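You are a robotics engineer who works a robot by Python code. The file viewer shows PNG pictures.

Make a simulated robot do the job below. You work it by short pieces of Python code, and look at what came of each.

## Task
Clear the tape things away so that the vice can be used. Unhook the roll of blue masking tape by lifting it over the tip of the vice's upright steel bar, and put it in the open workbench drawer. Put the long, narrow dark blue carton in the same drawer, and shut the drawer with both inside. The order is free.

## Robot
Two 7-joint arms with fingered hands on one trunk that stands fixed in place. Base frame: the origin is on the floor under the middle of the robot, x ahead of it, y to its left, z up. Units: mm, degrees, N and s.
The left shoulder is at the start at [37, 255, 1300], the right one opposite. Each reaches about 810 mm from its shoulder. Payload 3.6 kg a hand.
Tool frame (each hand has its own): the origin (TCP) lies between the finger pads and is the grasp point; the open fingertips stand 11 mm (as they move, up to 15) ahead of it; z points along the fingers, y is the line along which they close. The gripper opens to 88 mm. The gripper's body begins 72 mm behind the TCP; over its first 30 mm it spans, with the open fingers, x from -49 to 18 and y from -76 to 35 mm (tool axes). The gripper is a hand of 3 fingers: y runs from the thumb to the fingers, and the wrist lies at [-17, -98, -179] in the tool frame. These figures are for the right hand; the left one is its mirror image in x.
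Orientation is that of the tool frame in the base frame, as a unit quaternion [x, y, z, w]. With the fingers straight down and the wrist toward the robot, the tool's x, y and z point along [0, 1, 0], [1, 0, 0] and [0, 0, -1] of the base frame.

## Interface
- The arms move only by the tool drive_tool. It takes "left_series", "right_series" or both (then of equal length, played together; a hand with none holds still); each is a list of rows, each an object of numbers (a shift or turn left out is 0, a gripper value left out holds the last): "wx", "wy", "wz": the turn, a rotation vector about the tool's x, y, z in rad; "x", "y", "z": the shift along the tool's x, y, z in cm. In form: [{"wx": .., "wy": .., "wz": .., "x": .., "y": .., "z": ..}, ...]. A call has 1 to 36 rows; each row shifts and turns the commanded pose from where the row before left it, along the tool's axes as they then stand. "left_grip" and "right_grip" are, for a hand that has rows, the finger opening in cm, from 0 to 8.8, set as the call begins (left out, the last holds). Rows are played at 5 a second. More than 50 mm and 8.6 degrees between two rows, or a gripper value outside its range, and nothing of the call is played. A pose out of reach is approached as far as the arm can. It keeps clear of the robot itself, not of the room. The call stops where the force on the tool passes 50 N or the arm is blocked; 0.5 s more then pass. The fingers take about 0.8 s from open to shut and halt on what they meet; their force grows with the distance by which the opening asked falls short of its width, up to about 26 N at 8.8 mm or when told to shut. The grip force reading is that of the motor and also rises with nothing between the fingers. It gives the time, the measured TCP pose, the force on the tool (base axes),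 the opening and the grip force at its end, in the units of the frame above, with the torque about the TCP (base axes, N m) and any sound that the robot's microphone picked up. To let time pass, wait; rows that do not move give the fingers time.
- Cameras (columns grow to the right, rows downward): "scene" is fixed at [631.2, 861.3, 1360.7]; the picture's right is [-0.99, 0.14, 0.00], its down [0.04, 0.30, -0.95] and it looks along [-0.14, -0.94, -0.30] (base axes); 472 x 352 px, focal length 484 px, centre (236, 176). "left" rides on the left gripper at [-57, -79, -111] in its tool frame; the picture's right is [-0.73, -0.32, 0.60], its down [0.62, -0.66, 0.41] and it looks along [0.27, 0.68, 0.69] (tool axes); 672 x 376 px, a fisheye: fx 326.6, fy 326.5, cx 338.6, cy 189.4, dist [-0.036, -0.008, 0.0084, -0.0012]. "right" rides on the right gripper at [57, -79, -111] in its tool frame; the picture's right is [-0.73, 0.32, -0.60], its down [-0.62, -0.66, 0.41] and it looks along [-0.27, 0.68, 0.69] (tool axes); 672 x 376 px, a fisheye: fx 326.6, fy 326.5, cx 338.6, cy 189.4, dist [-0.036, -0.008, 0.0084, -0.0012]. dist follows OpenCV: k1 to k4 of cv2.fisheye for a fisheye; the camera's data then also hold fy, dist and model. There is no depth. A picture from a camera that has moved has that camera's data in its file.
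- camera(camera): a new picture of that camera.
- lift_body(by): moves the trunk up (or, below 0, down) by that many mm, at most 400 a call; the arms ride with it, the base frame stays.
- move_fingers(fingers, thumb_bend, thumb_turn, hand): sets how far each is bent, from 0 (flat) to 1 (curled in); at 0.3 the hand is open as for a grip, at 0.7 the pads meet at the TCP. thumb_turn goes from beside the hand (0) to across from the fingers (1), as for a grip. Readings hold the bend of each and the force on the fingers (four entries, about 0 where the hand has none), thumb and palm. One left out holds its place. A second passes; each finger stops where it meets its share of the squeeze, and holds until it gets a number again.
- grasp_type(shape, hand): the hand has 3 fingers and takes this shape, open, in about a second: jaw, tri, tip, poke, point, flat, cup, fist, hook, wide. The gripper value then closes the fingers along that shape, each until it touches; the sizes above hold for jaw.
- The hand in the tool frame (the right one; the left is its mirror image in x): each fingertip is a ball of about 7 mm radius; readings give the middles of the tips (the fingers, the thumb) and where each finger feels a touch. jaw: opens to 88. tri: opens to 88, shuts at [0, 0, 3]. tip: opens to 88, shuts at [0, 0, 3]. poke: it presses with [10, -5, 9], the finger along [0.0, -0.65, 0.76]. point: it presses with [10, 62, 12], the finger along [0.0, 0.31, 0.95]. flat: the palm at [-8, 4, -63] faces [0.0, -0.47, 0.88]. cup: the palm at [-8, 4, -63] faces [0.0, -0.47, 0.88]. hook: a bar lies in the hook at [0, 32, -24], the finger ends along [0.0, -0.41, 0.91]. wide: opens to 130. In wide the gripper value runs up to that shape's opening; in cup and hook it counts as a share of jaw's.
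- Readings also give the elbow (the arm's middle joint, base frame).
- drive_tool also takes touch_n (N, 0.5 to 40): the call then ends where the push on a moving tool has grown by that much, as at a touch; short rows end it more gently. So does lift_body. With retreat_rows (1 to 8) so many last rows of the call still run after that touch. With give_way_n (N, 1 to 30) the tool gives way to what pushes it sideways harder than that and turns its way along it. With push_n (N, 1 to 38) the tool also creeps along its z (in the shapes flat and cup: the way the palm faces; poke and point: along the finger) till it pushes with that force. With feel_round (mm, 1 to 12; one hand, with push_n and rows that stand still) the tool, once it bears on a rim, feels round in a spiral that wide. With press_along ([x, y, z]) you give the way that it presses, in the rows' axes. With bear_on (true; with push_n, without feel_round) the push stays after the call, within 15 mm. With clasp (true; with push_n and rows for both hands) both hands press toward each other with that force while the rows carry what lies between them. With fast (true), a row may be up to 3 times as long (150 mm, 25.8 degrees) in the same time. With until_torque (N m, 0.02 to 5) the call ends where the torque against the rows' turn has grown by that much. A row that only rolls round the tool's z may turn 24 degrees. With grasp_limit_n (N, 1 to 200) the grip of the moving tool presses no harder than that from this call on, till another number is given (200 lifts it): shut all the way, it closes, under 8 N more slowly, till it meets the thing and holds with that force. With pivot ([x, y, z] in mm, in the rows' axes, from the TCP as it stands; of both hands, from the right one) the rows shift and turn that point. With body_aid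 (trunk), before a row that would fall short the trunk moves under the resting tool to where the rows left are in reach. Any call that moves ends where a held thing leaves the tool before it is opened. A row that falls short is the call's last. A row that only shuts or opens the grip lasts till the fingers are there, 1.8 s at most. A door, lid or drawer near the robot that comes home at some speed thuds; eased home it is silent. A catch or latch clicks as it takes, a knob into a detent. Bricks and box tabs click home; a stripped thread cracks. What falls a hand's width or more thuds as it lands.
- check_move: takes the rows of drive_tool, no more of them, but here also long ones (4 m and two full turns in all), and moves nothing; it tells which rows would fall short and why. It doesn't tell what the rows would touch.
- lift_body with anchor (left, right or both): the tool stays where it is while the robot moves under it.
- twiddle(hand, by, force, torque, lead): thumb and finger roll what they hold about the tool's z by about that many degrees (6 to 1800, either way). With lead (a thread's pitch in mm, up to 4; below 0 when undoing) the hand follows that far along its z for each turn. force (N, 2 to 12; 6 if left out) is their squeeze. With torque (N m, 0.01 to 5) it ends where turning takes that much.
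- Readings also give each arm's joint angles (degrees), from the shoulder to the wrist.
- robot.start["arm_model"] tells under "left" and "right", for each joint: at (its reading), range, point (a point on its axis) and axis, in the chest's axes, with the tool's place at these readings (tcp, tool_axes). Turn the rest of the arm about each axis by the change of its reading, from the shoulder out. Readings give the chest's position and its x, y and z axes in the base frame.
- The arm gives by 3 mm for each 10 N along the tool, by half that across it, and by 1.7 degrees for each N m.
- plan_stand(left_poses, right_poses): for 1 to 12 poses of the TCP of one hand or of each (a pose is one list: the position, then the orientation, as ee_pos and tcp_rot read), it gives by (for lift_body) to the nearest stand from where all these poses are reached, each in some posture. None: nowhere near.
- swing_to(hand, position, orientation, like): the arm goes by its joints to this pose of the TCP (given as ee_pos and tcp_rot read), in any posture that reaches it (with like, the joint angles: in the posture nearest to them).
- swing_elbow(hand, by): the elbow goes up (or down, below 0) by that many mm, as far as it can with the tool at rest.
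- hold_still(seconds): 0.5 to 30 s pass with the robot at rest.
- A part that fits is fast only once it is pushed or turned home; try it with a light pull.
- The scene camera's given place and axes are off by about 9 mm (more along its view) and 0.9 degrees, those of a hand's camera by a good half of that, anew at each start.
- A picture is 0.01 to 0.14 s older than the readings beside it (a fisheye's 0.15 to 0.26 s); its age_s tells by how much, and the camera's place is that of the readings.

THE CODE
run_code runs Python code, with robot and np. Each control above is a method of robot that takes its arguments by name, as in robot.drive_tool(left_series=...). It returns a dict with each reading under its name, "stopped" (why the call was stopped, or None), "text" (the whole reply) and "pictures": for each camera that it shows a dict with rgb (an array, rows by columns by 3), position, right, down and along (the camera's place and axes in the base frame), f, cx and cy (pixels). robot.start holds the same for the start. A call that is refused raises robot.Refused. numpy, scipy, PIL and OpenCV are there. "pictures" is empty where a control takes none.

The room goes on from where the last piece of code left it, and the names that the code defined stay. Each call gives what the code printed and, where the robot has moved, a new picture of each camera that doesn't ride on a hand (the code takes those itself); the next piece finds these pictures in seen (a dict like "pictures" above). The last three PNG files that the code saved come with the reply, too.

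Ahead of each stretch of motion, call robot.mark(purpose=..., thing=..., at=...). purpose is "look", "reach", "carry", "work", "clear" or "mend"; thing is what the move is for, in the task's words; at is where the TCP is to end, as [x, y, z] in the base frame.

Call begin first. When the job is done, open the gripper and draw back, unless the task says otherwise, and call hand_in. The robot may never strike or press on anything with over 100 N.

Request:
begin()

```text
The code runs in /workdir/runs/start0.
clock: 0.0
left_ee_pos: [529.5, -52.0, 1287.2]
left_tcp_rot: [0.706, 0.708, 0.001, 0.0]
left_wrist_force: [-0.6, 0.4, -0.1]
left_torque: [0.01, -0.03, -0.01]
left_gripper_width: 87.7
left_finger_force: 0.1
left_shape: jaw
left_bend: [0.3, 0.3, 0.97]
left_finger forces: [0.1, 0.0, 0.0, 0.0, 0.0, 0.0]
left_fingertips: [[-10.2, 51.1, 3.3], [10.0, 50.8, 2.7], [0.4, -51.2, 0.6]]
left_joint angles: [90.0, -7.5, -52.1, 74.1, 36.5, -110.3, 57.2]
left_elbow: [340.9, 192.6, 1308.3]
right_ee_pos: [309.6, -406.7, 1126.3]
right_tcp_rot: [0.706, 0.708, 0.0, -0.002]
right_wrist_force: [-0.1, 0.1, 0.1]
right_torque: [0.01, 0.0, 0.01]
right_gripper_width: 87.5
right_finger_force: 0.1
right_shape: jaw
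right_bend: [0.3, 0.3, 0.97]
right_finger forces: [0.1, 0.1, 0.1, 0.1, 0.0, 0.0]
right_fingertips: [[10.5, 50.7, 3.1], [-10.0, 51.2, 3.7], [-0.6, -51.2, 1.7]]
right_joint angles: [-25.0, 57.7, 47.2, 144.1, 65.6, -89.1, 27.0]
right_elbow: [-15.0, -529.2, 1159.2]
trunk travel left (down, up): [-443.0, 315.0]
chest position: [20.6, -2.7, 1300.8]
chest axes: [[0.999, 0.0001, -0.0455], [0.0, 1.0, 0.0015], [0.0455, -0.0015, 0.999]]
at 0 s; pictures: scene
```

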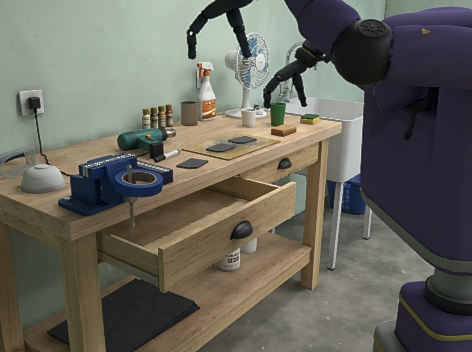

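```python
from PIL import Image
import json
def sv(p,name,scale=1):
    im=Image.fromarray(p['rgb'])
    if scale!=1: im=im.resize((int(im.width*scale),int(im.height*scale)),Image.LANCZOS)
    im.save(name)
P={}
for c in ['scene','left','right']:
    r=robot.camera(camera=c)
    P[c]=r['pictures'][c]
    print({k:v for k,v in P[c].items() if k!='rgb'})
sv(P['scene'],'s.png',3)
sv(P['left'],'l.png',2)
sv(P['right'],'r.png',2)
print(robot.start.keys())
print(robot.start['arm_model'])
```

```text
{'position': array([ 631.2,  861.3, 1360.7]), 'right': array([-0.9898,  0.1425,  0.    ]), 'down': array([ 0.0429,  0.2977, -0.9537]), 'along': array([-0.1359, -0.9439, -0.3008]), 'f': 483.6, 'cx': 236.0, 'cy': 176.0, 'age_s': 0.048}
{'position': array([ 451.4, -110. , 1397.4]), 'right': array([-0.3174, -0.734 , -0.6004]), 'down': array([-0.6661,  0.6232, -0.4097]), 'along': array([ 0.6749,  0.2699, -0.6868]), 'f': 326.6, 'cx': 338.6, 'cy': 189.4, 'fy': 326.5, 'dist': array([-0.036 , -0.008 ,  0.0084, -0.0012]), 'model': 'fisheye', 'age_s': 0.243}
{'position': array([ 231.7, -351.2, 1238.2]), 'right': array([ 0.3219, -0.7343,  0.5977]), 'down': array([-0.6646, -0.6249, -0.4096]), 'along': array([ 0.6743, -0.2654, -0.6892]), 'f': 326.6, 'cx': 338.6, 'cy': 189.4, 'fy': 326.5, 'dist': array([-0.036 , -0.008 ,  0.0084, -0.0012]), 'model': 'fisheye', 'age_s': 0.241}
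dict_keys(['stopped', 'text', 'clock', 'left_ee_pos', 'left_tcp_rot', 'left_wrist_force', 'left_torque', 'left_gripper_width', 'left_finger_force', 'left_shape', 'left_bend', 'left_finger forces', 'left_fingertips', 'left_joint angles', 'left_elbow', 'right_ee_pos', 'right_tcp_rot', 'right_wrist_force', 'right_torque', 'right_gripper_width', 'right_finger_force', 'right_shape', 'right_bend', 'right_finger forces', 'right_fingertips', 'right_joint angles', 'right_elbow', 'trunk travel left (down, up)', 'chest position', 'chest axes', 'pictures', 'arm_model'])
{'left': {'at': [90.04, -7.5, -52.13, 74.09, 36.49, -110.26, 57.23], 'range': [[-66.0, 170.0], [-23.0, 147.0], [-147.0, 147.0], [2.0, 144.0], [-164.0, 164.0], [-115.0, 115.0], [-172.0, 172.0]], 'point': [[17.0, 188.5, 0.5], [17.0, 256.5, 0.4], [109.8, 244.3, 0.7], [323.3, 193.0, 19.3], [367.7, 123.0, 69.0], [401.1, -31.3, 185.0], [436.2, -31.3, 142.6]], 'axis': [[-0.0001, -1.0, 0.0015], [-0.003, 0.0015, 1.0], [-0.9914, 0.1307, -0.0032], [-0.0779, -0.6098, -0.7887], [-0.1708, 0.7876, -0.5921], [-0.6467, -0.543, -0.5357], [-0.6382, 0.0007, 0.7698]], 'slides': [False, False, False, False, False, False, False], 'tcp': [507.2, -48.2, 10.8], 'tool_axes': [[-0.0011, 1.0, -0.0019], [0.9989, 0.0012, 0.0464], [0.0464, -0.0018, -0.9989]]}, 'right': {'at': [-24.99, 57.68, 47.24, 144.13, 65.61, -89.09, 26.97], 'range': [[-66.0, 170.0], [-23.0, 147.0], [-147.0, 147.0], [2.0, 144.0], [-164.0, 164.0], [-115.0, 115.0], [-172.0, 172.0]], 'point': [[17.0, -184.7, 1.0], [17.0, -252.7, 1.1], [-4.1, -331.9, -44.2], [-27.6, -528.0, -141.8], [53.4, -509.7, -92.3], [189.7, -420.5, 16.4], [224.7, -420.5, -26.0]], 'axis': [[-0.0001, -1.0, 0.0015], [-0.9073, 0.0007, 0.4204], [-0.2248, -0.8457, -0.4839], [-0.425, -0.3618, 0.8298], [0.6959, 0.4556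, 0.5551], [0.3517, -0.8902, 0.2896], [0.637, 0.0008, -0.7708]], 'slides': [False, False, False, False, False, False, False], 'tcp': [295.4, -403.7, -158.0], 'tool_axes': [[-0.0024, 1.0, -0.0009], [0.999, 0.0024, 0.0448], [0.0448, -0.0008, -0.999]]}}
at 0 s; pictures: s.png, l.png, r.png
```

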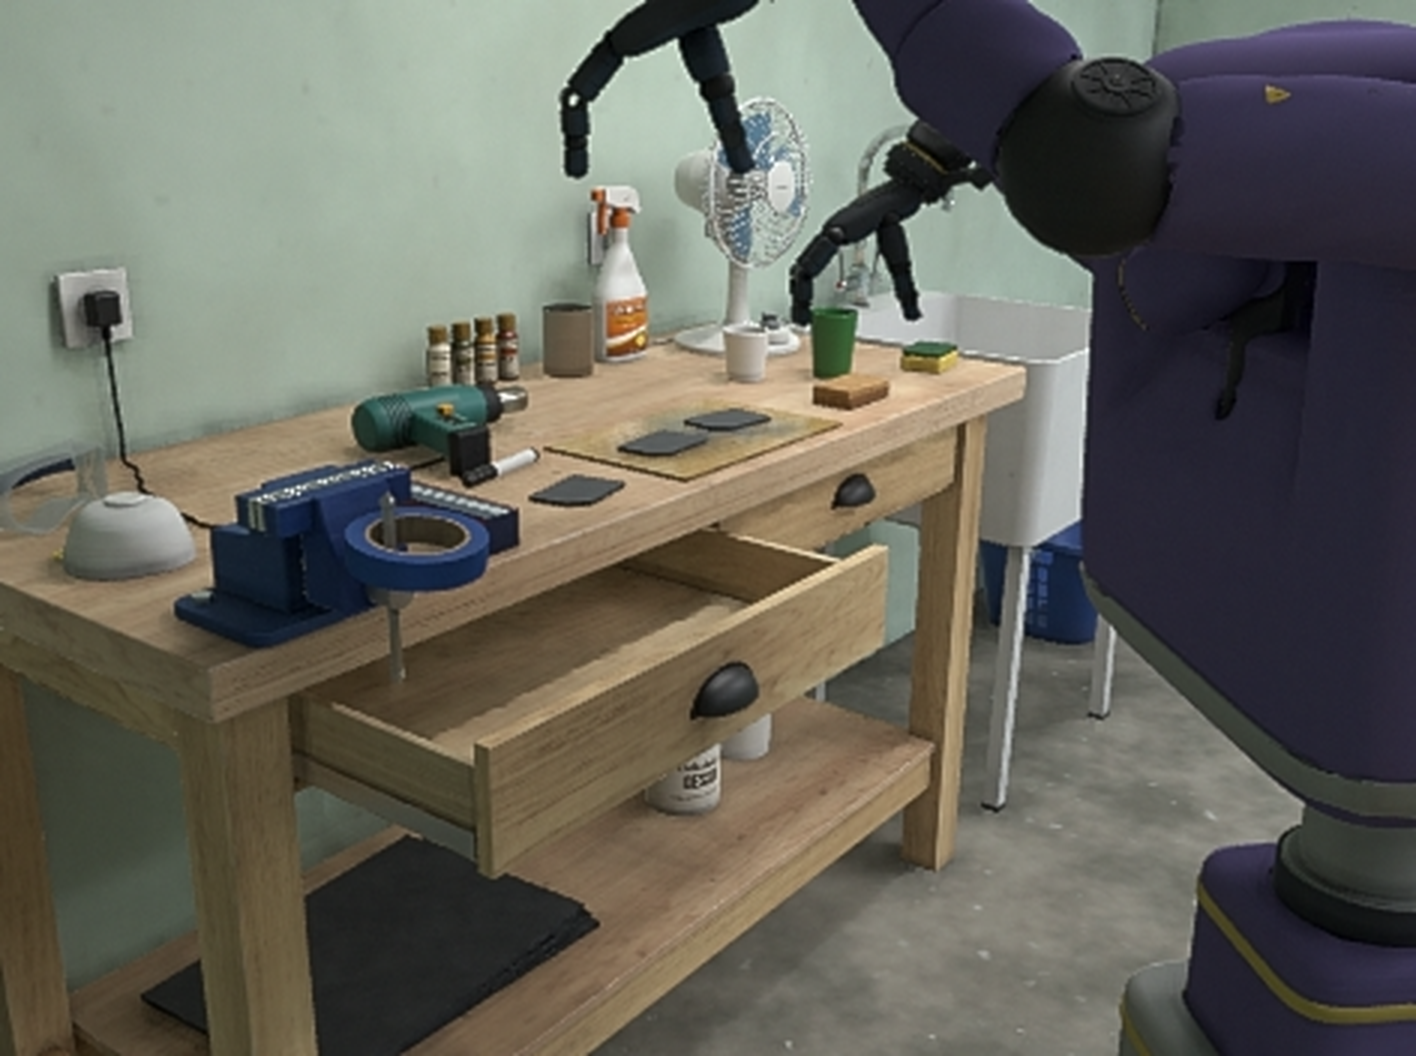

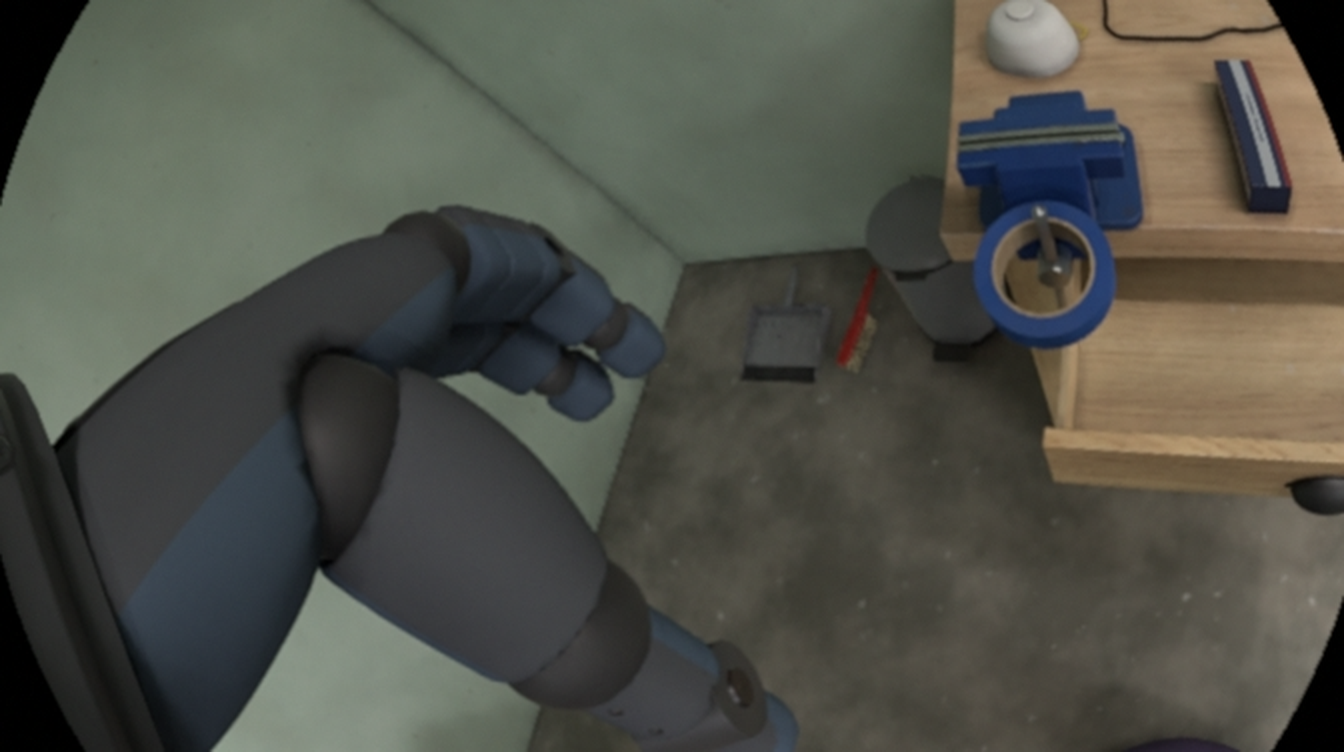

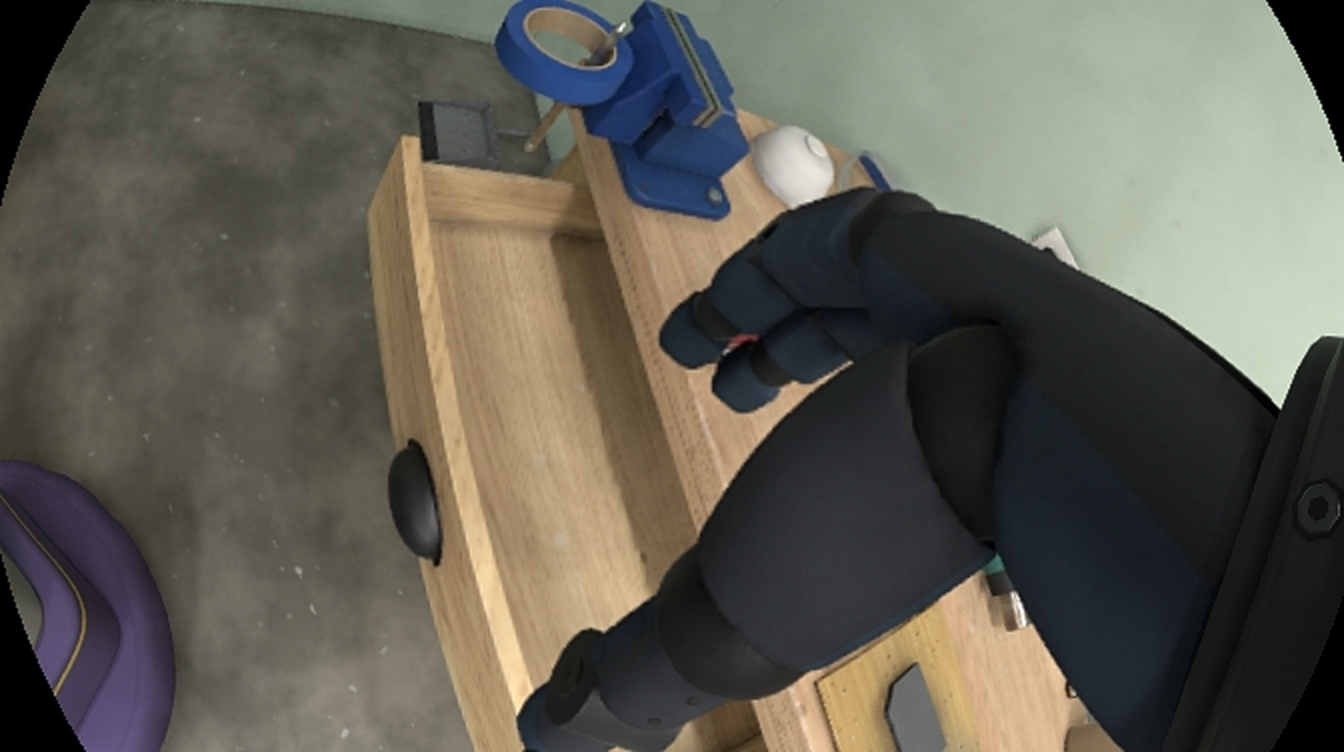

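```python
import cv2
from PIL import ImageDraw
from scipy.spatial.transform import Rotation as Rot
def ray(p,u,v):
    if p.get('model')=='fisheye':
        K=np.array([[p['f'],0,p['cx']],[0,p['fy'],p['cy']],[0,0,1.]])
        xd=(u-p['cx'])/p['f']; yd=(v-p['cy'])/p['fy']
        td=np.hypot(xd,yd); t=td; k=p['dist']
        for _ in range(30):
            f=t*(1+k[0]*t**2+k[1]*t**4+k[2]*t**6+k[3]*t**8)-td
            df=1+3*k[0]*t**2+5*k[1]*t**4+7*k[2]*t**6+9*k[3]*t**8
            t-=f/df
        d=np.array([xd/td*np.sin(t),yd/td*np.sin(t),np.cos(t)]) if td>1e-9 else np.array([0,0,1.])
    else:
        d=np.array([(u-p['cx'])/p['f'],(v-p['cy'])/p['f'],1.])
    d=d[0]*np.array(p['right'])+d[1]*np.array(p['down'])+d[2]*np.array(p['along'])
    return np.array(p['position'],float),d/np.linalg.norm(d)
def proj(p,X):
    X=np.atleast_2d(np.array(X,float))-p['position']
    c=np.stack([X@p['right'],X@p['down'],X@p['along']],1)
    if p.get('model')=='fisheye':
        r=np.hypot(c[:,0],c[:,1]); t=np.arctan2(r,c[:,2]); k=p['dist']
        td=t*(1+k[0]*t**2+k[1]*t**4+k[2]*t**6+k[3]*t**8)
        return np.stack([p['cx']+p['f']*td*c[:,0]/r,p['cy']+p['fy']*td*c[:,1]/r],1)
    return np.stack([p['cx']+p['f']*c[:,0]/c[:,2],p['cy']+p['f']*c[:,1]/c[:,2]],1)
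def tri(obs):
    A=np.zeros((3,3));b=np.zeros(3);R=[]
    for p,u,v in obs:
        o,d=ray(p,u,v);M=np.eye(3)-np.outer(d,d);A+=M;b+=M@o;R.append((o,M))
    X=np.linalg.solve(A,b)
    return X.round(1),[round(float(np.linalg.norm(M@(X-o))),1) for o,M in R]
def onz(p,u,v,z):
    o,d=ray(p,u,v);return (o+d*(z-o[2])/d[2]).round(1)
def crop(p,box,name,s=8,grid=10,pts=None,lines=None,gain=1.0):
    x0,y0,x1,y1=box
    a=p['rgb']
    if gain!=1: a=(255*(a/255.)**(1/gain)).astype(np.uint8)
    im=Image.fromarray(a).crop(box).resize(((x1-x0)*s,(y1-y0)*s),Image.BICUBIC)
    d=ImageDraw.Draw(im)
    f=lambda u,v:((u-x0+.5)*s,(v-y0+.5)*s)
    if grid:
        for u in range((x0//grid+1)*grid,x1,grid):
            X=f(u,0)[0]; d.line([X,0,X,8],fill=(255,255,0)); d.text((X+2,8),str(u),fill=(255,255,0))
            for v in range((y0//grid+1)*grid,y1,grid):
                X,Y=f(u,v); d.ellipse([X-1,Y-1,X+1,Y+1],fill=(255,255,0))
        for v in range((y0//grid+1)*grid,y1,grid):
            Y=f(0,v)[1]; d.line([0,Y,8,Y],fill=(255,255,0)); d.text((10,Y-5),str(v),fill=(255,255,0))
    if pts is not None:
        for u,v in proj(p,pts):
            X,Y=f(u,v); d.ellipse([X-2,Y-2,X+2,Y+2],fill=(255,0,0))
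    if lines is not None:
        for L in lines:
            d.line([f(u,v) for u,v in proj(p,L)],fill=(255,0,0))
    im.save(name)
crop(P['scene'],(50,135,190,245),'a.png',9)
crop(P['left'],(460,10,672,260),'b.png',5,gain=1.3)
crop(P['right'],(170,0,390,130),'c.png',6,gain=1.3)
```

```text
at 0 s; pictures: a.png, b.png, c.png
```

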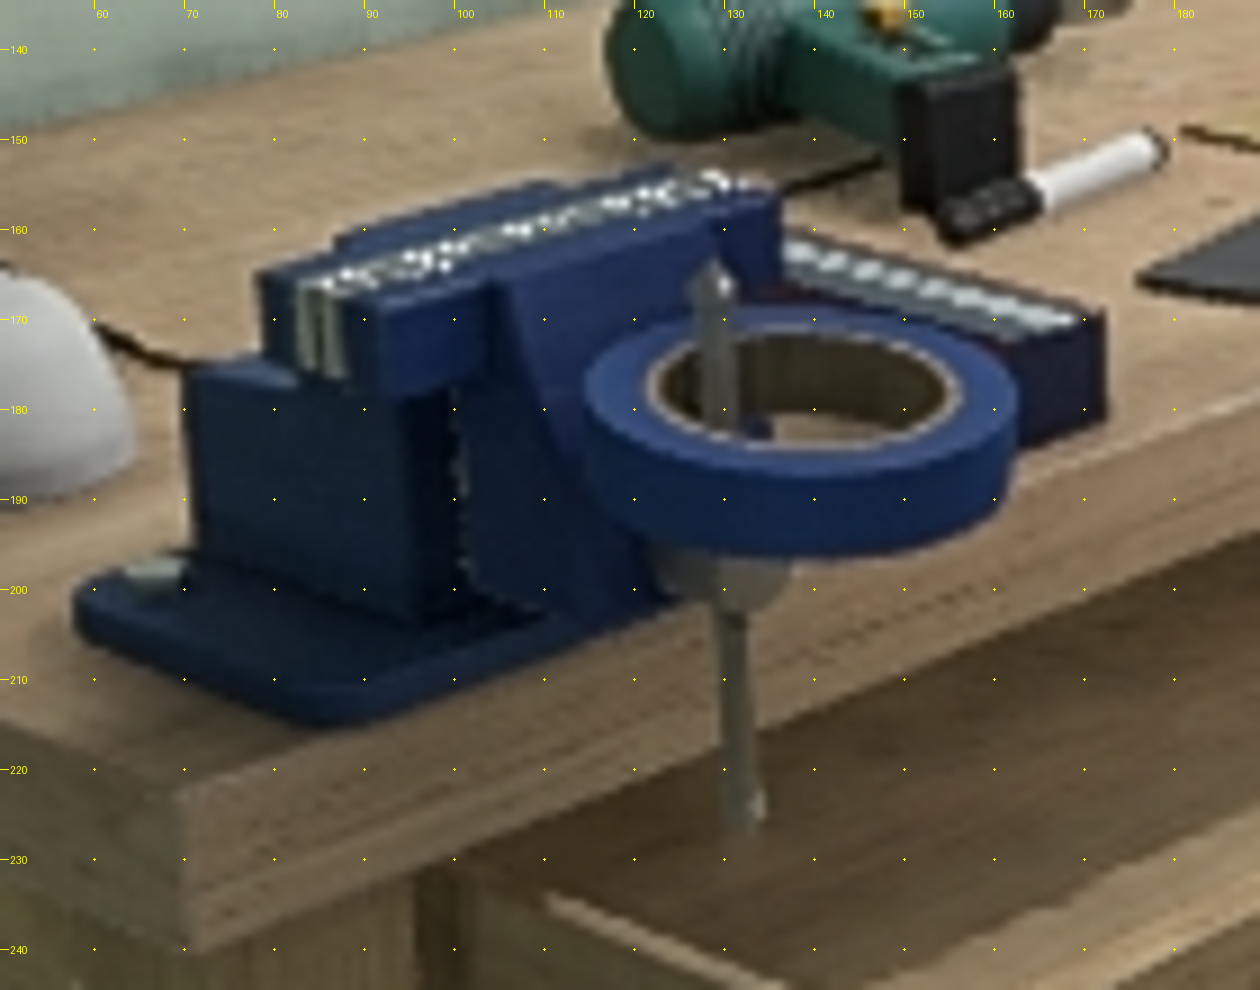

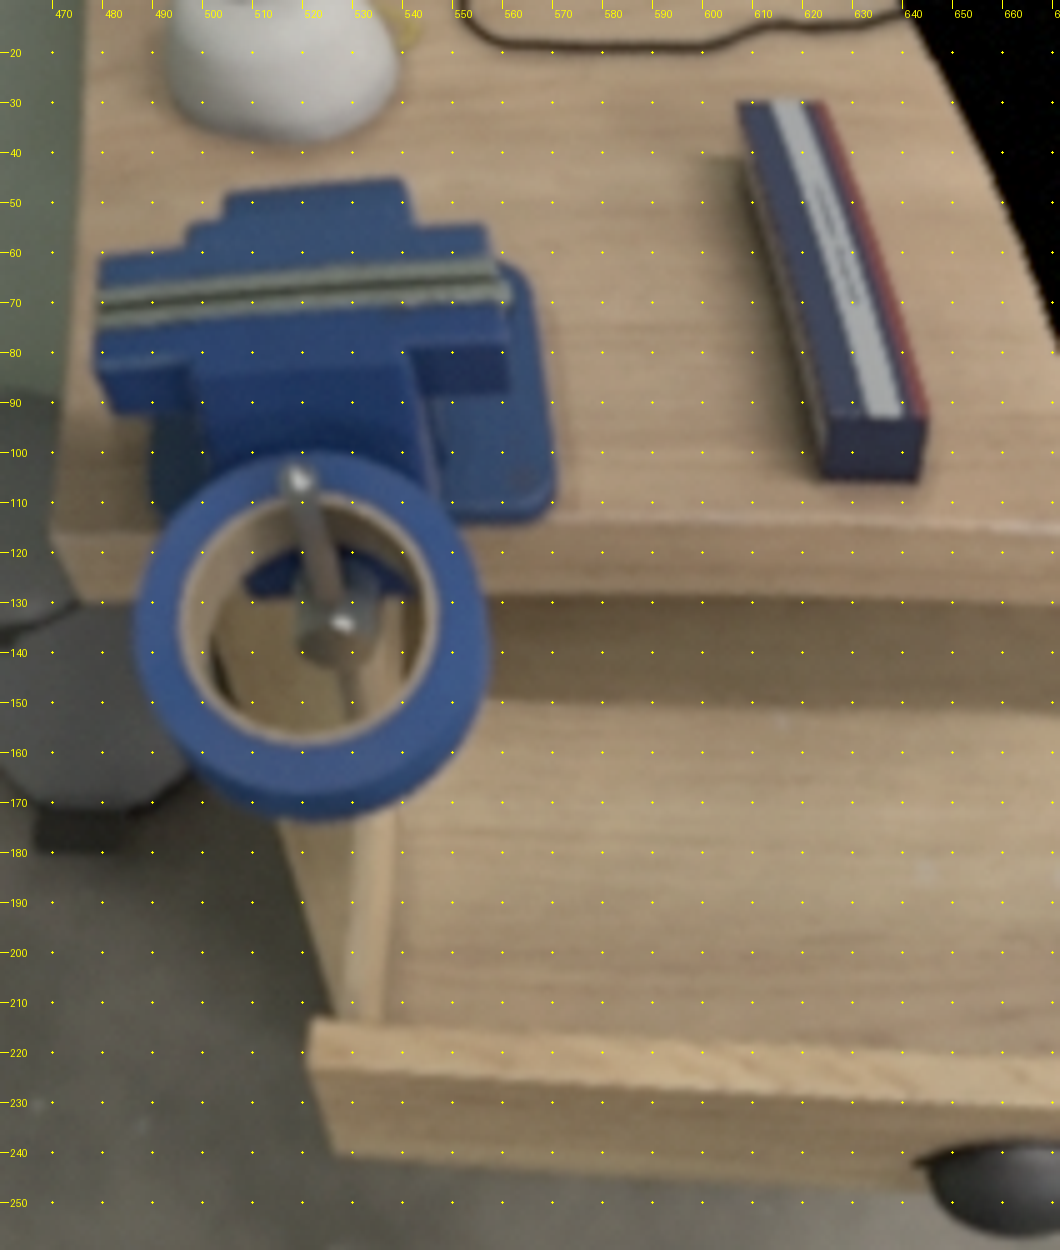

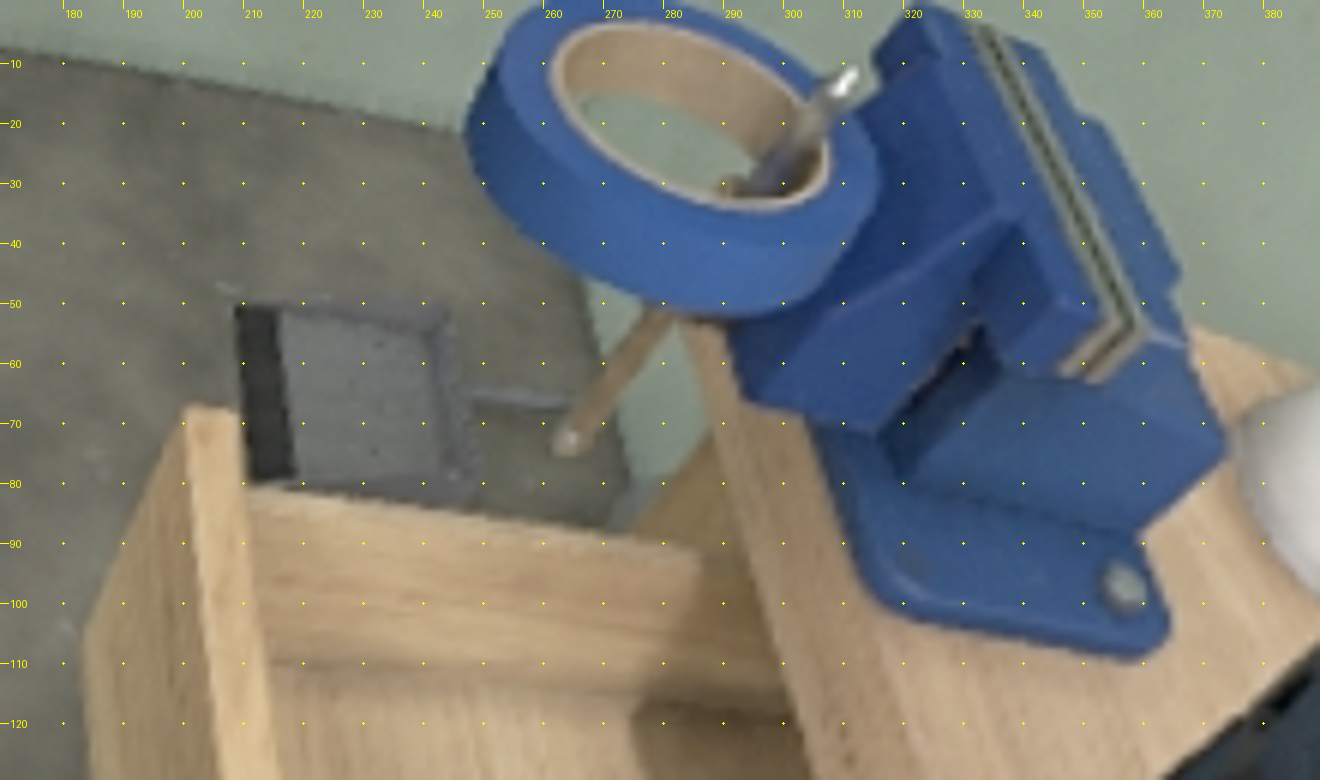

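```python
S,L,Rr=P['scene'],P['left'],P['right']
print('bar top',tri([(S,128.8,165.5),(L,519,105),(Rr,310,13)]))
print('bar bottom',tri([(S,131.8,225.5),(Rr,264,73)]))
print('roll top centre',tri([(S,138.7,177.7),(L,521,133),(Rr,284.7,19)]))
print('bench corner top',tri([(S,70,223),(L,470,116.5)]))
print('bench corner bot',tri([(S,70,240.5),(L,476,130)]))
print('carton near right top',tri([(S,172.3,169),(L,645,93)]))
print('carton near right bot',tri([(S,172.5,181),(L,643,106)]))
print('drawer front left top outer',tri([(S,163,249.5),(L,521,222.5),(Rr,200.5,67.5)]))
print('drawer front left top inner',tri([(S,158.3,247.3),(L,522.5,213),(Rr,208.7,68)]))
print('drawer front left bot outer',tri([(S,164,292),(L,526.5,240),(Rr,183.5,105)]))
crop(S,(90,160,320,300),'a.png',6)
crop(Rr,(170,100,420,376),'b.png',4,gain=1.2)
```

```text
bar top (array([ 718.4, -266.7, 1023.1]), [17.2, 2.8, 14.8])
bar bottom (array([ 718.9, -269.4,  869.5]), [16.7, 16.7])
roll top centre (array([ 695.2, -244.1,  998.6]), [17.4, 2.8, 15.8])
bench corner top (array([ 860.6, -227.8,  910.8]), [7.6, 7.6])
bench corner bot (array([ 862.9, -226.3,  865.9]), [9.7, 9.7])
carton near right top (array([ 615.6, -477.9,  959.5]), [8.0, 8.0])
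carton near right bot (array([ 616.3, -479.5,  923. ]), [8.0, 8.0])
drawer front left top outer (array([ 644.7, -175.3,  846.2]), [14.4, 3.7, 15.3])
drawer front left top inner (array([ 655.9, -186.9,  847.3]), [14.1, 3.1, 15.4])
drawer front left bot outer (array([ 645.7, -174.7,  734.6]), [15.1, 3.9, 16.0])
at 0 s; pictures: a.png, b.png
```

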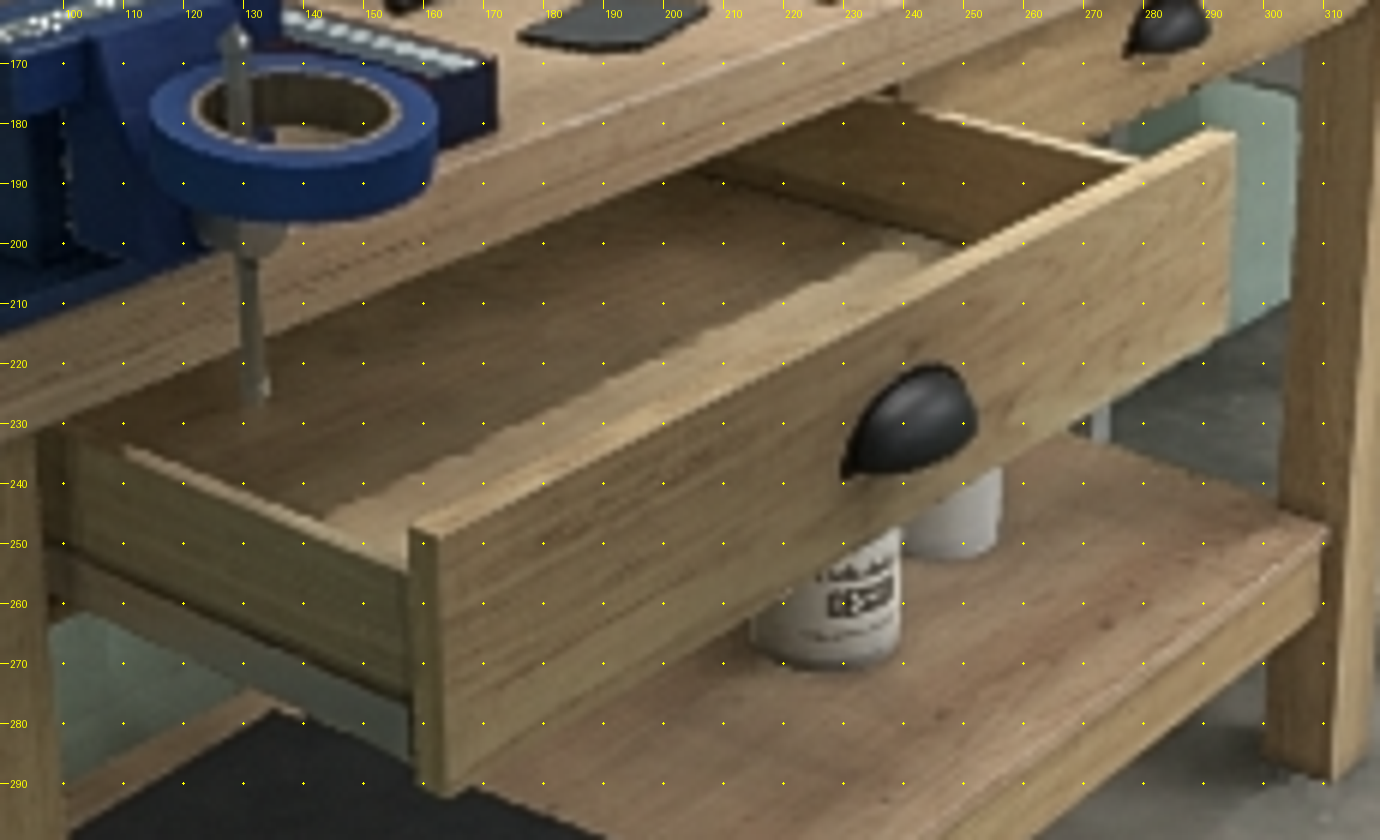

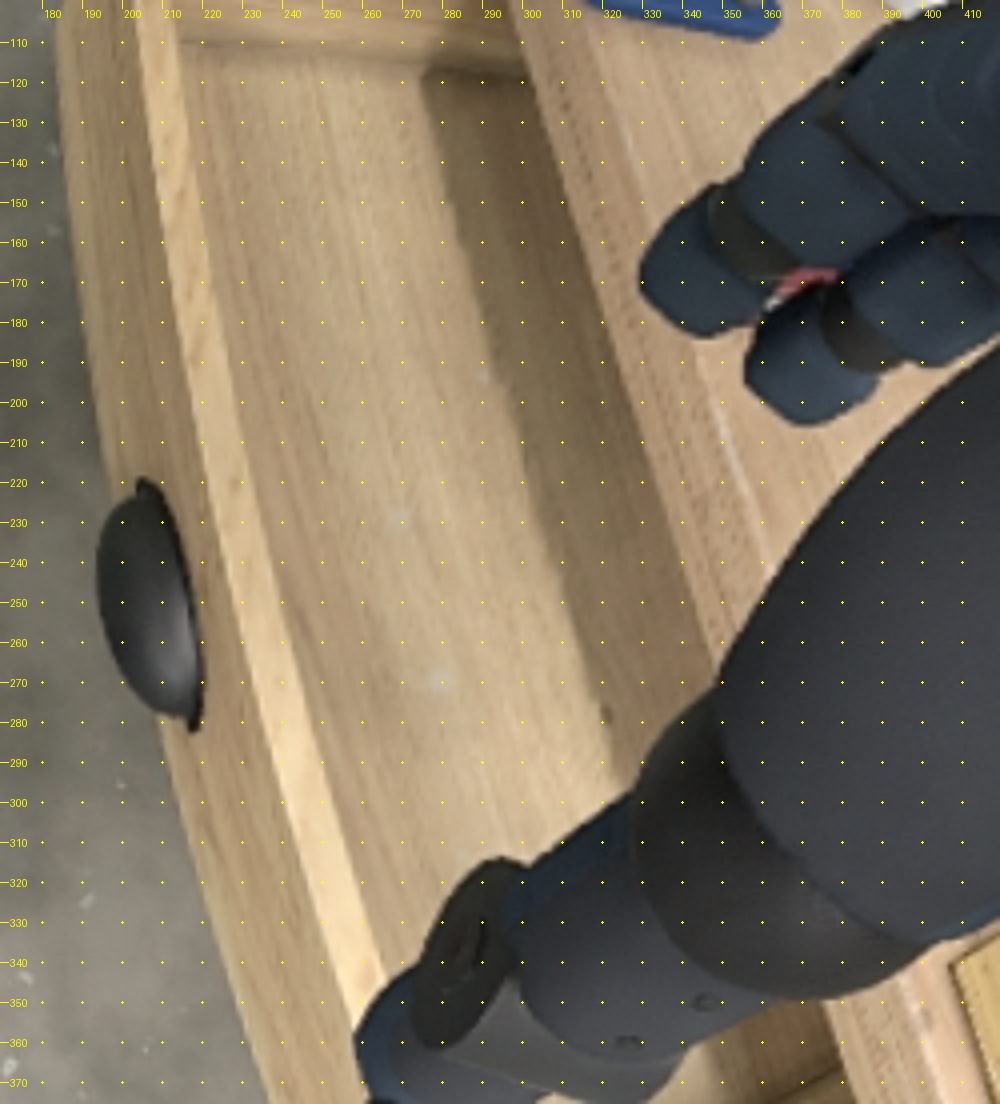

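```python
st=robot.start
def pose(r,h): return np.array(r[h+'_ee_pos'],float),Rot.from_quat(r[h+'_tcp_rot'])
def tips(r,h):
    p,R=pose(r,h); return p+R.apply(np.array(r[h+'_fingertips']))
TL,TR=tips(st,'left'),tips(st,'right')
print(TL,TR)
print(proj(S,TL),proj(S,TR))
crop(S,(175,0,325,120),'a.png',9,pts=np.vstack([TL,TR]),gain=1.5)
crop(L,(230,110,420,376),'b.png',4,pts=TL,gain=1.3)
crop(Rr,(240,110,430,376),'c.png',4,pts=TR,gain=1.6)
```

```text
[[ 580.63326985  -62.05077188 1283.95797914]
 [ 580.275261    -41.85257112 1284.58608394]
 [ 478.29997159  -51.74393784 1286.52804529]] [[ 360.2611517  -396.04770212 1123.08655042]
 [ 360.81735714 -416.54442675 1122.42706961]
 [ 258.3972888  -407.44023431 1124.74294551]]
[[192.26629546  66.64125923]
 [193.08615594  67.21985908]
 [247.34656346  65.0365416 ]] [[269.23433416 116.50756625]
 [267.46510154 115.38410618]
 [304.99295804 114.16999102]]
at 0 s; pictures: a.png, b.png, c.png
```

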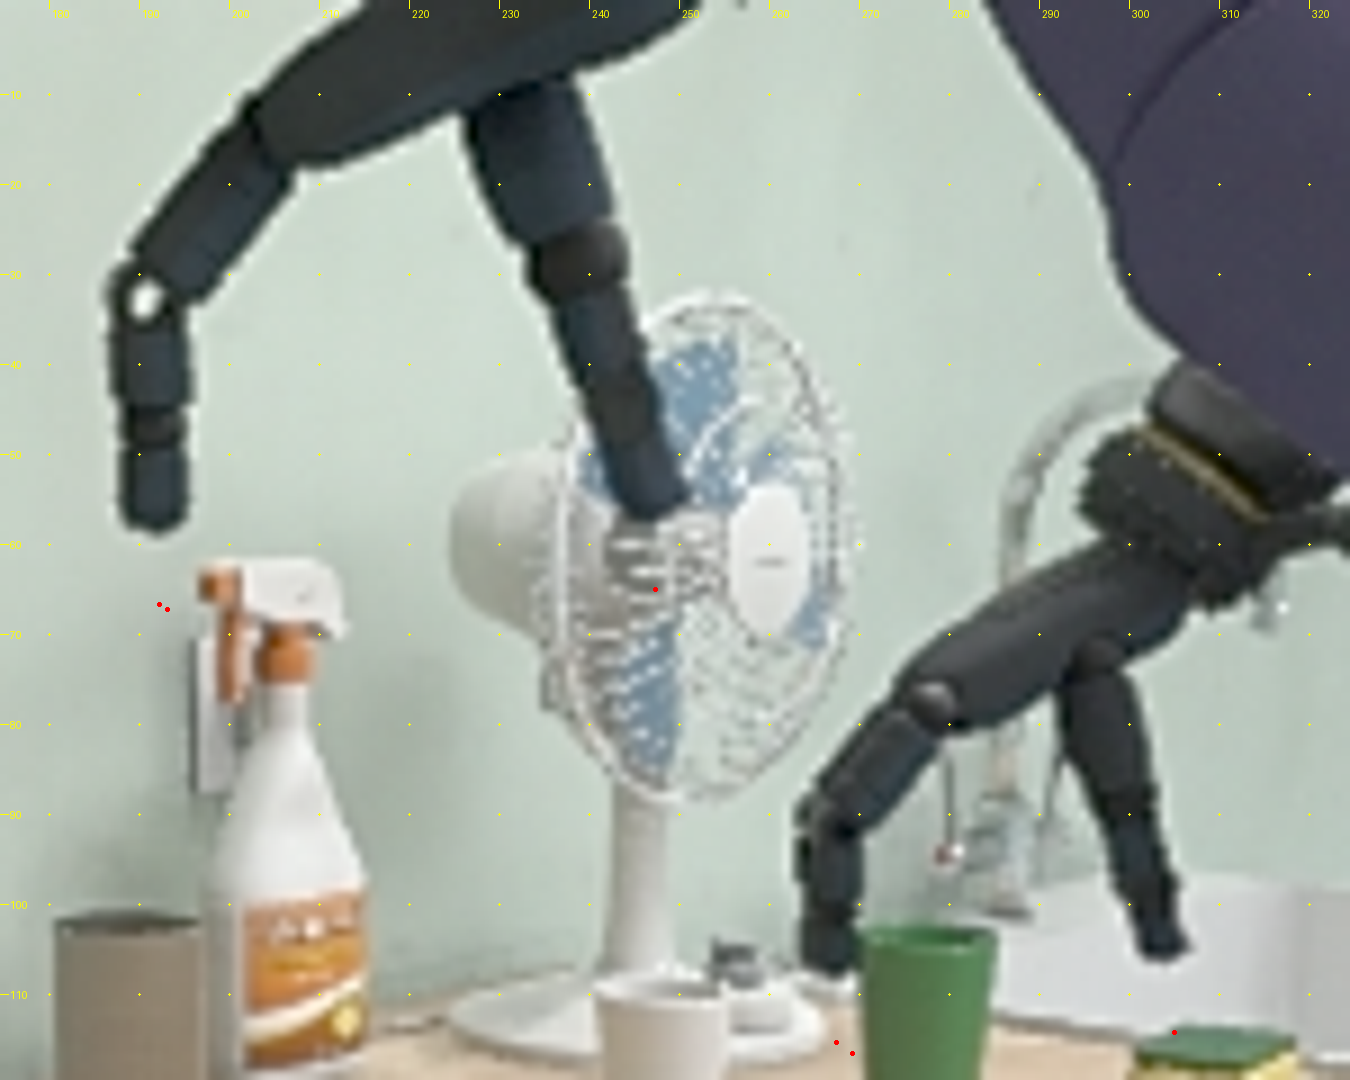

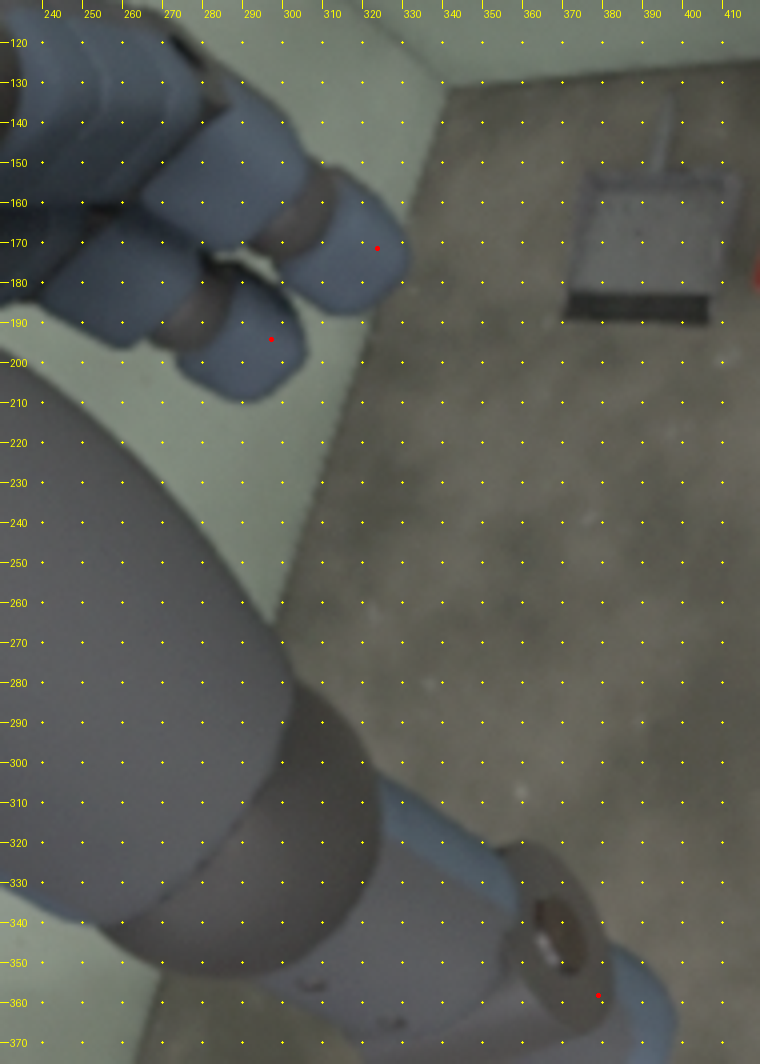

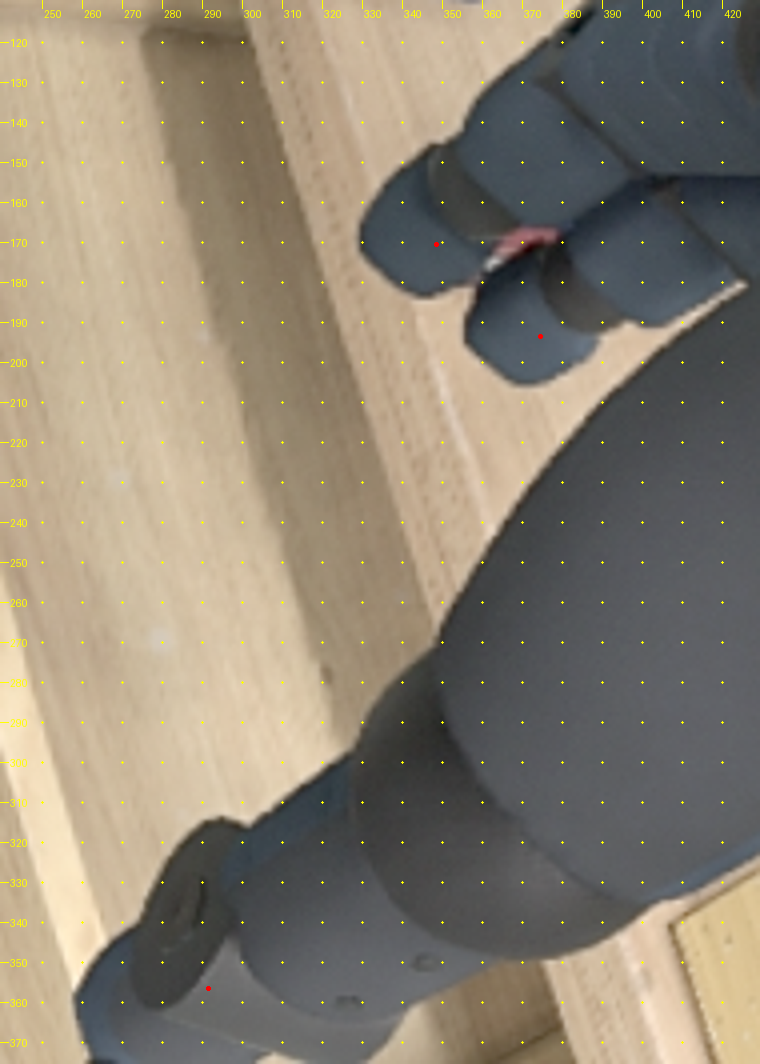

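```python
from scipy.optimize import least_squares
def corr(p,c):
    # c: rotvec (cam axes, rad), shift (cam axes, mm)
    M=np.stack([p['right'],p['down'],p['along']],1)
    U,_,Vt=np.linalg.svd(M); M=U@Vt
    M2=M@Rot.from_rotvec(c[:3]).as_matrix()
    q=dict(p); q['right'],q['down'],q['along']=M2.T; q['position']=p['position']+M@c[3:]
    return q
PIC={'S':('scene',S),'L':('left',L),'R':('right',Rr)}
known=[('S',TL[:2].mean(0),(191.5,55),.7),('S',TL[2],(247,53.7),.7),('S',TR[:2].mean(0),(266.7,105),.7),('S',TR[2],(303.4,103.5),.7),
 ('L',TL[0],(318,174.5),2),('L',TL[1],(292,196.5),2),('R',TR[0],(343.3,170),2),('R',TR[1],(369.5,192),2),
 ('L',TL[2],(377,364),5),('R',TR[2],(280,360),5)]
pts={'bartop':{'S':(128.8,165.5),'L':(519,105),'R':(310,13)},
'barbot':{'S':(131.8,225.5),'R':(264,73)},
'roll':{'S':(138.7,177.4),'L':(521,133),'R':(284,19)},
'bct':{'S':(70,223),'L':(470,116.5)},
'bcb':{'S':(70,240.5),'L':(476,130)},
'cnrt':{'S':(172.3,169),'L':(645,93)},
'cnrb':{'S':(172.5,181),'L':(643,106)},
'dlto':{'S':(162.5,249),'L':(521,222.5),'R':(200.5,67.5)},
'dlti':{'S':(157.7,247),'L':(522.5,213),'R':(208.7,68)},
'dlbo':{'S':(163.5,292.5),'L':(526.5,240),'R':(183.5,105)},
'hl':{'S':(230,238.5),'L':(642,242),'R':(204.5,219.5)},
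'jawR':{'L':(561,65.5),'R':(359,53),'S':(129,154)},
'jawL':{'L':(479,71),'S':(85,166.5)},
}
def BA(PIC,known,pts,extra=None):
    cams=['scene','left','right']; names=list(pts)
    X0=[tri([(PIC[k][1],*uv) for k,uv in pts[n].items()])[0] for n in names]
    sig={'scene':np.r_[[np.radians(.7)]*3,5,5,9],'left':np.r_[[np.radians(.4)]*3,3,3,4],'right':np.r_[[np.radians(.4)]*3,3,3,4]}
    def un(x): return {c:x[6*i:6*i+6] for i,c in enumerate(cams)},dict(zip(names,x[18:].reshape(-1,3)))
    def f(x):
        C,X=un(x); Q={k:corr(p,C[c]) for k,(c,p) in PIC.items()}
        r=[C[c]/sig[c] for c in cams]
        for k,Xk,uv,s in known: r.append((proj(Q[k],Xk)[0]-uv)/s)
        for n in names:
            for k,uv in pts[n].items(): r.append((proj(Q[k],X[n])[0]-uv)/.8)
        if extra: r.append(extra(X))
        return np.concatenate(r)
    s=least_squares(f,np.r_[np.zeros(18),np.ravel(X0)],x_scale=np.r_[np.tile([.01]*3+[5]*3,3),np.ones(3*len(names))*5],loss='soft_l1')
    C,X=un(s.x); Q={k:corr(p,C[c]) for k,(c,p) in PIC.items()}
    for c in cams: print(c,np.degrees(C[c][:3]).round(2),C[c][3:].round(1))
    for n in names: print(n,X[n].round(1),{k:(proj(Q[k],X[n])[0]-uv).round(1).tolist() for k,uv in pts[n].items()})
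    for k,Xk,uv,s_ in known: print(k,(proj(Q[k],Xk)[0]-uv).round(1))
    return C,X,Q
def ex(X): return np.r_[(X['dlto']-X['dlbo'])[:2]/1.5,(X['bct']-X['bcb'])[:2]/1.5,(X['cnrb'][2]-X['bct'][2])/1.5,(X['jawR'][2]-X['jawL'][2])/1.5]
C,X,Q=BA(PIC,known,pts,ex)
```

```text
scene [-1.24  0.32 -0.45] [-1.6  1.4 -1.9]
left [-0.21  0.21  0.2 ] [ 1.9 -1.8  2.3]
right [-0.05  0.45  0.45] [2.  0.3 4.2]
bartop [ 723.5 -270.9 1008. ] {'S': [0.1, -0.0], 'L': [-0.0, -0.1], 'R': [-0.1, 0.1]}
barbot [ 725.7 -270.6  850.1] {'S': [0.1, 0.1], 'R': [0.1, -0.1]}
roll [ 700.6 -247.1  982.6] {'S': [0.1, 0.9], 'L': [0.3, 0.2], 'R': [0.5, -0.5]}
bct [ 868.  -232.6  882.8] {'S': [-1.0, -0.2], 'L': [-0.0, 0.5]}
bcb [ 868.6 -232.1  836.4] {'S': [0.6, 0.1], 'L': [0.1, -0.4]}
cnrt [ 618.4 -505.4  920.1] {'S': [-0.2, -0.1], 'L': [0.1, 0.1]}
cnrb [ 618.6 -505.9  882.7] {'S': [-0.1, -0.2], 'L': [0.0, 0.1]}
dlto [ 651.1 -175.6  827.3] {'S': [-0.1, 0.5], 'L': [-0.0, -0.2], 'R': [-0.0, -0.4]}
dlti [ 662.3 -188.   828.4] {'S': [-0.1, -0.0], 'L': [-0.1, 0.4], 'R': [0.3, 0.0]}
dlbo [ 651.9 -175.   711.5] {'S': [0.5, -0.2], 'L': [0.0, -0.2], 'R': [-0.0, 0.3]}
hl [ 465.2 -358.3  755.4] {'S': [-0.0, 0.1], 'L': [0.1, 0.2], 'R': [0.2, -0.1]}
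jawR [ 726.4 -375.9 1008.1] {'L': [-1.3, -0.6], 'R': [-0.5, 0.8], 'S': [1.3, -0.6]}
jawL [ 827.1 -276.2 1008.2] {'L': [0.2, 0.2], 'S': [-0.3, -0.2]}
S [ 0.1 -0. ]
S [-0.6 -0.1]
S [0.1 0.1]
S [0.1 0.2]
L [ 0.8 -1. ]
L [0.4 0.1]
R [-0.8 -0.8]
R [-0.3  0.7]
L [-3.  -0.1]
R [3.9 1.2]
at 0 s; pictures: none, as the robot has not moved
```

```python
s_,l_,r_=Q['S'],Q['L'],Q['R']
zt=882.7
print('drawer right top outer',onz(s_,295.5,182,827.5),'inner',onz(s_,291.5,180.8,827.5))
for uv in [(210,160),(226,240),(242,300),(257,350)]: print('front outer edge R',onz(r_,*uv,827.5))
for uv in [(600,227.5),(660,230.5)]: print('front outer edge L',onz(l_,*uv,827.5))
for uv in [(590,114),(660,115)]: print('bench edge L',onz(l_,*uv,zt))
for uv in [(324,131),(345,195),(360,240),(398,350)]: print('bench edge R',onz(r_,*uv,zt))
print('bench right corner',onz(s_,341,122,zt))
for uv in [(607,29.8),(624.3,29.8),(645,93),(625.3,93)]: print('carton top',onz(l_,*uv,920))
for uv in [(623.5,105.5),(643,106)]: print('carton bot',onz(l_,*uv,zt))
for uv in [(486.5,134),(557,135),(521,99.5),(521,168.5),(495.5,133),(547,133),(521,107.5),(521,158.5)]: print('roll',onz(l_,*uv,982.6))
crop(s_,(200,90,350,200),'a.png',8)
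crop(l_,(590,15,670,120),'b.png',10)
```

```text
drawer right top outer [ 213.2 -603.8  827.5] inner [ 223.3 -617.2  827.5]
front outer edge R [ 512.9 -309.8  827.5]
front outer edge R [ 425.9 -398.   827.5]
front outer edge R [ 366.7 -458.4  827.5]
front outer edge R [ 316.5 -507.7  827.5]
front outer edge L [ 541.3 -284.1  827.5]
front outer edge L [ 451.9 -372.9  827.5]
bench edge L [ 689.1 -407.8  882.7]
bench edge L [ 580.6 -517.3  882.7]
bench edge R [ 669.7 -424.1  882.7]
bench edge R [ 583.8 -508.3  882.7]
bench edge R [ 530.  -562.   882.7]
bench edge R [ 401.7 -694.8  882.7]
bench right corner [ -170.3 -1238.1   882.7]
carton top [ 768.5 -596.2  920. ]
carton top [ 738.  -626.2  920. ]
carton top [ 618.8 -505.6  920. ]
carton top [ 648.4 -474.6  920. ]
carton bot [ 650.  -474.9  882.7]
carton bot [ 618.7 -506.   882.7]
roll [ 740.9 -207.3  982.6]
roll [ 657.5 -284.6  982.6]
roll [ 746.3 -291.3  982.6]
roll [ 657.7 -207.6  982.6]
roll [ 731.3 -218.6  982.6]
roll [ 671.2 -275.9  982.6]
roll [ 735.  -280.   982.6]
roll [ 669.5 -218.1  982.6]
at 0 s; pictures: a.png, b.png
```

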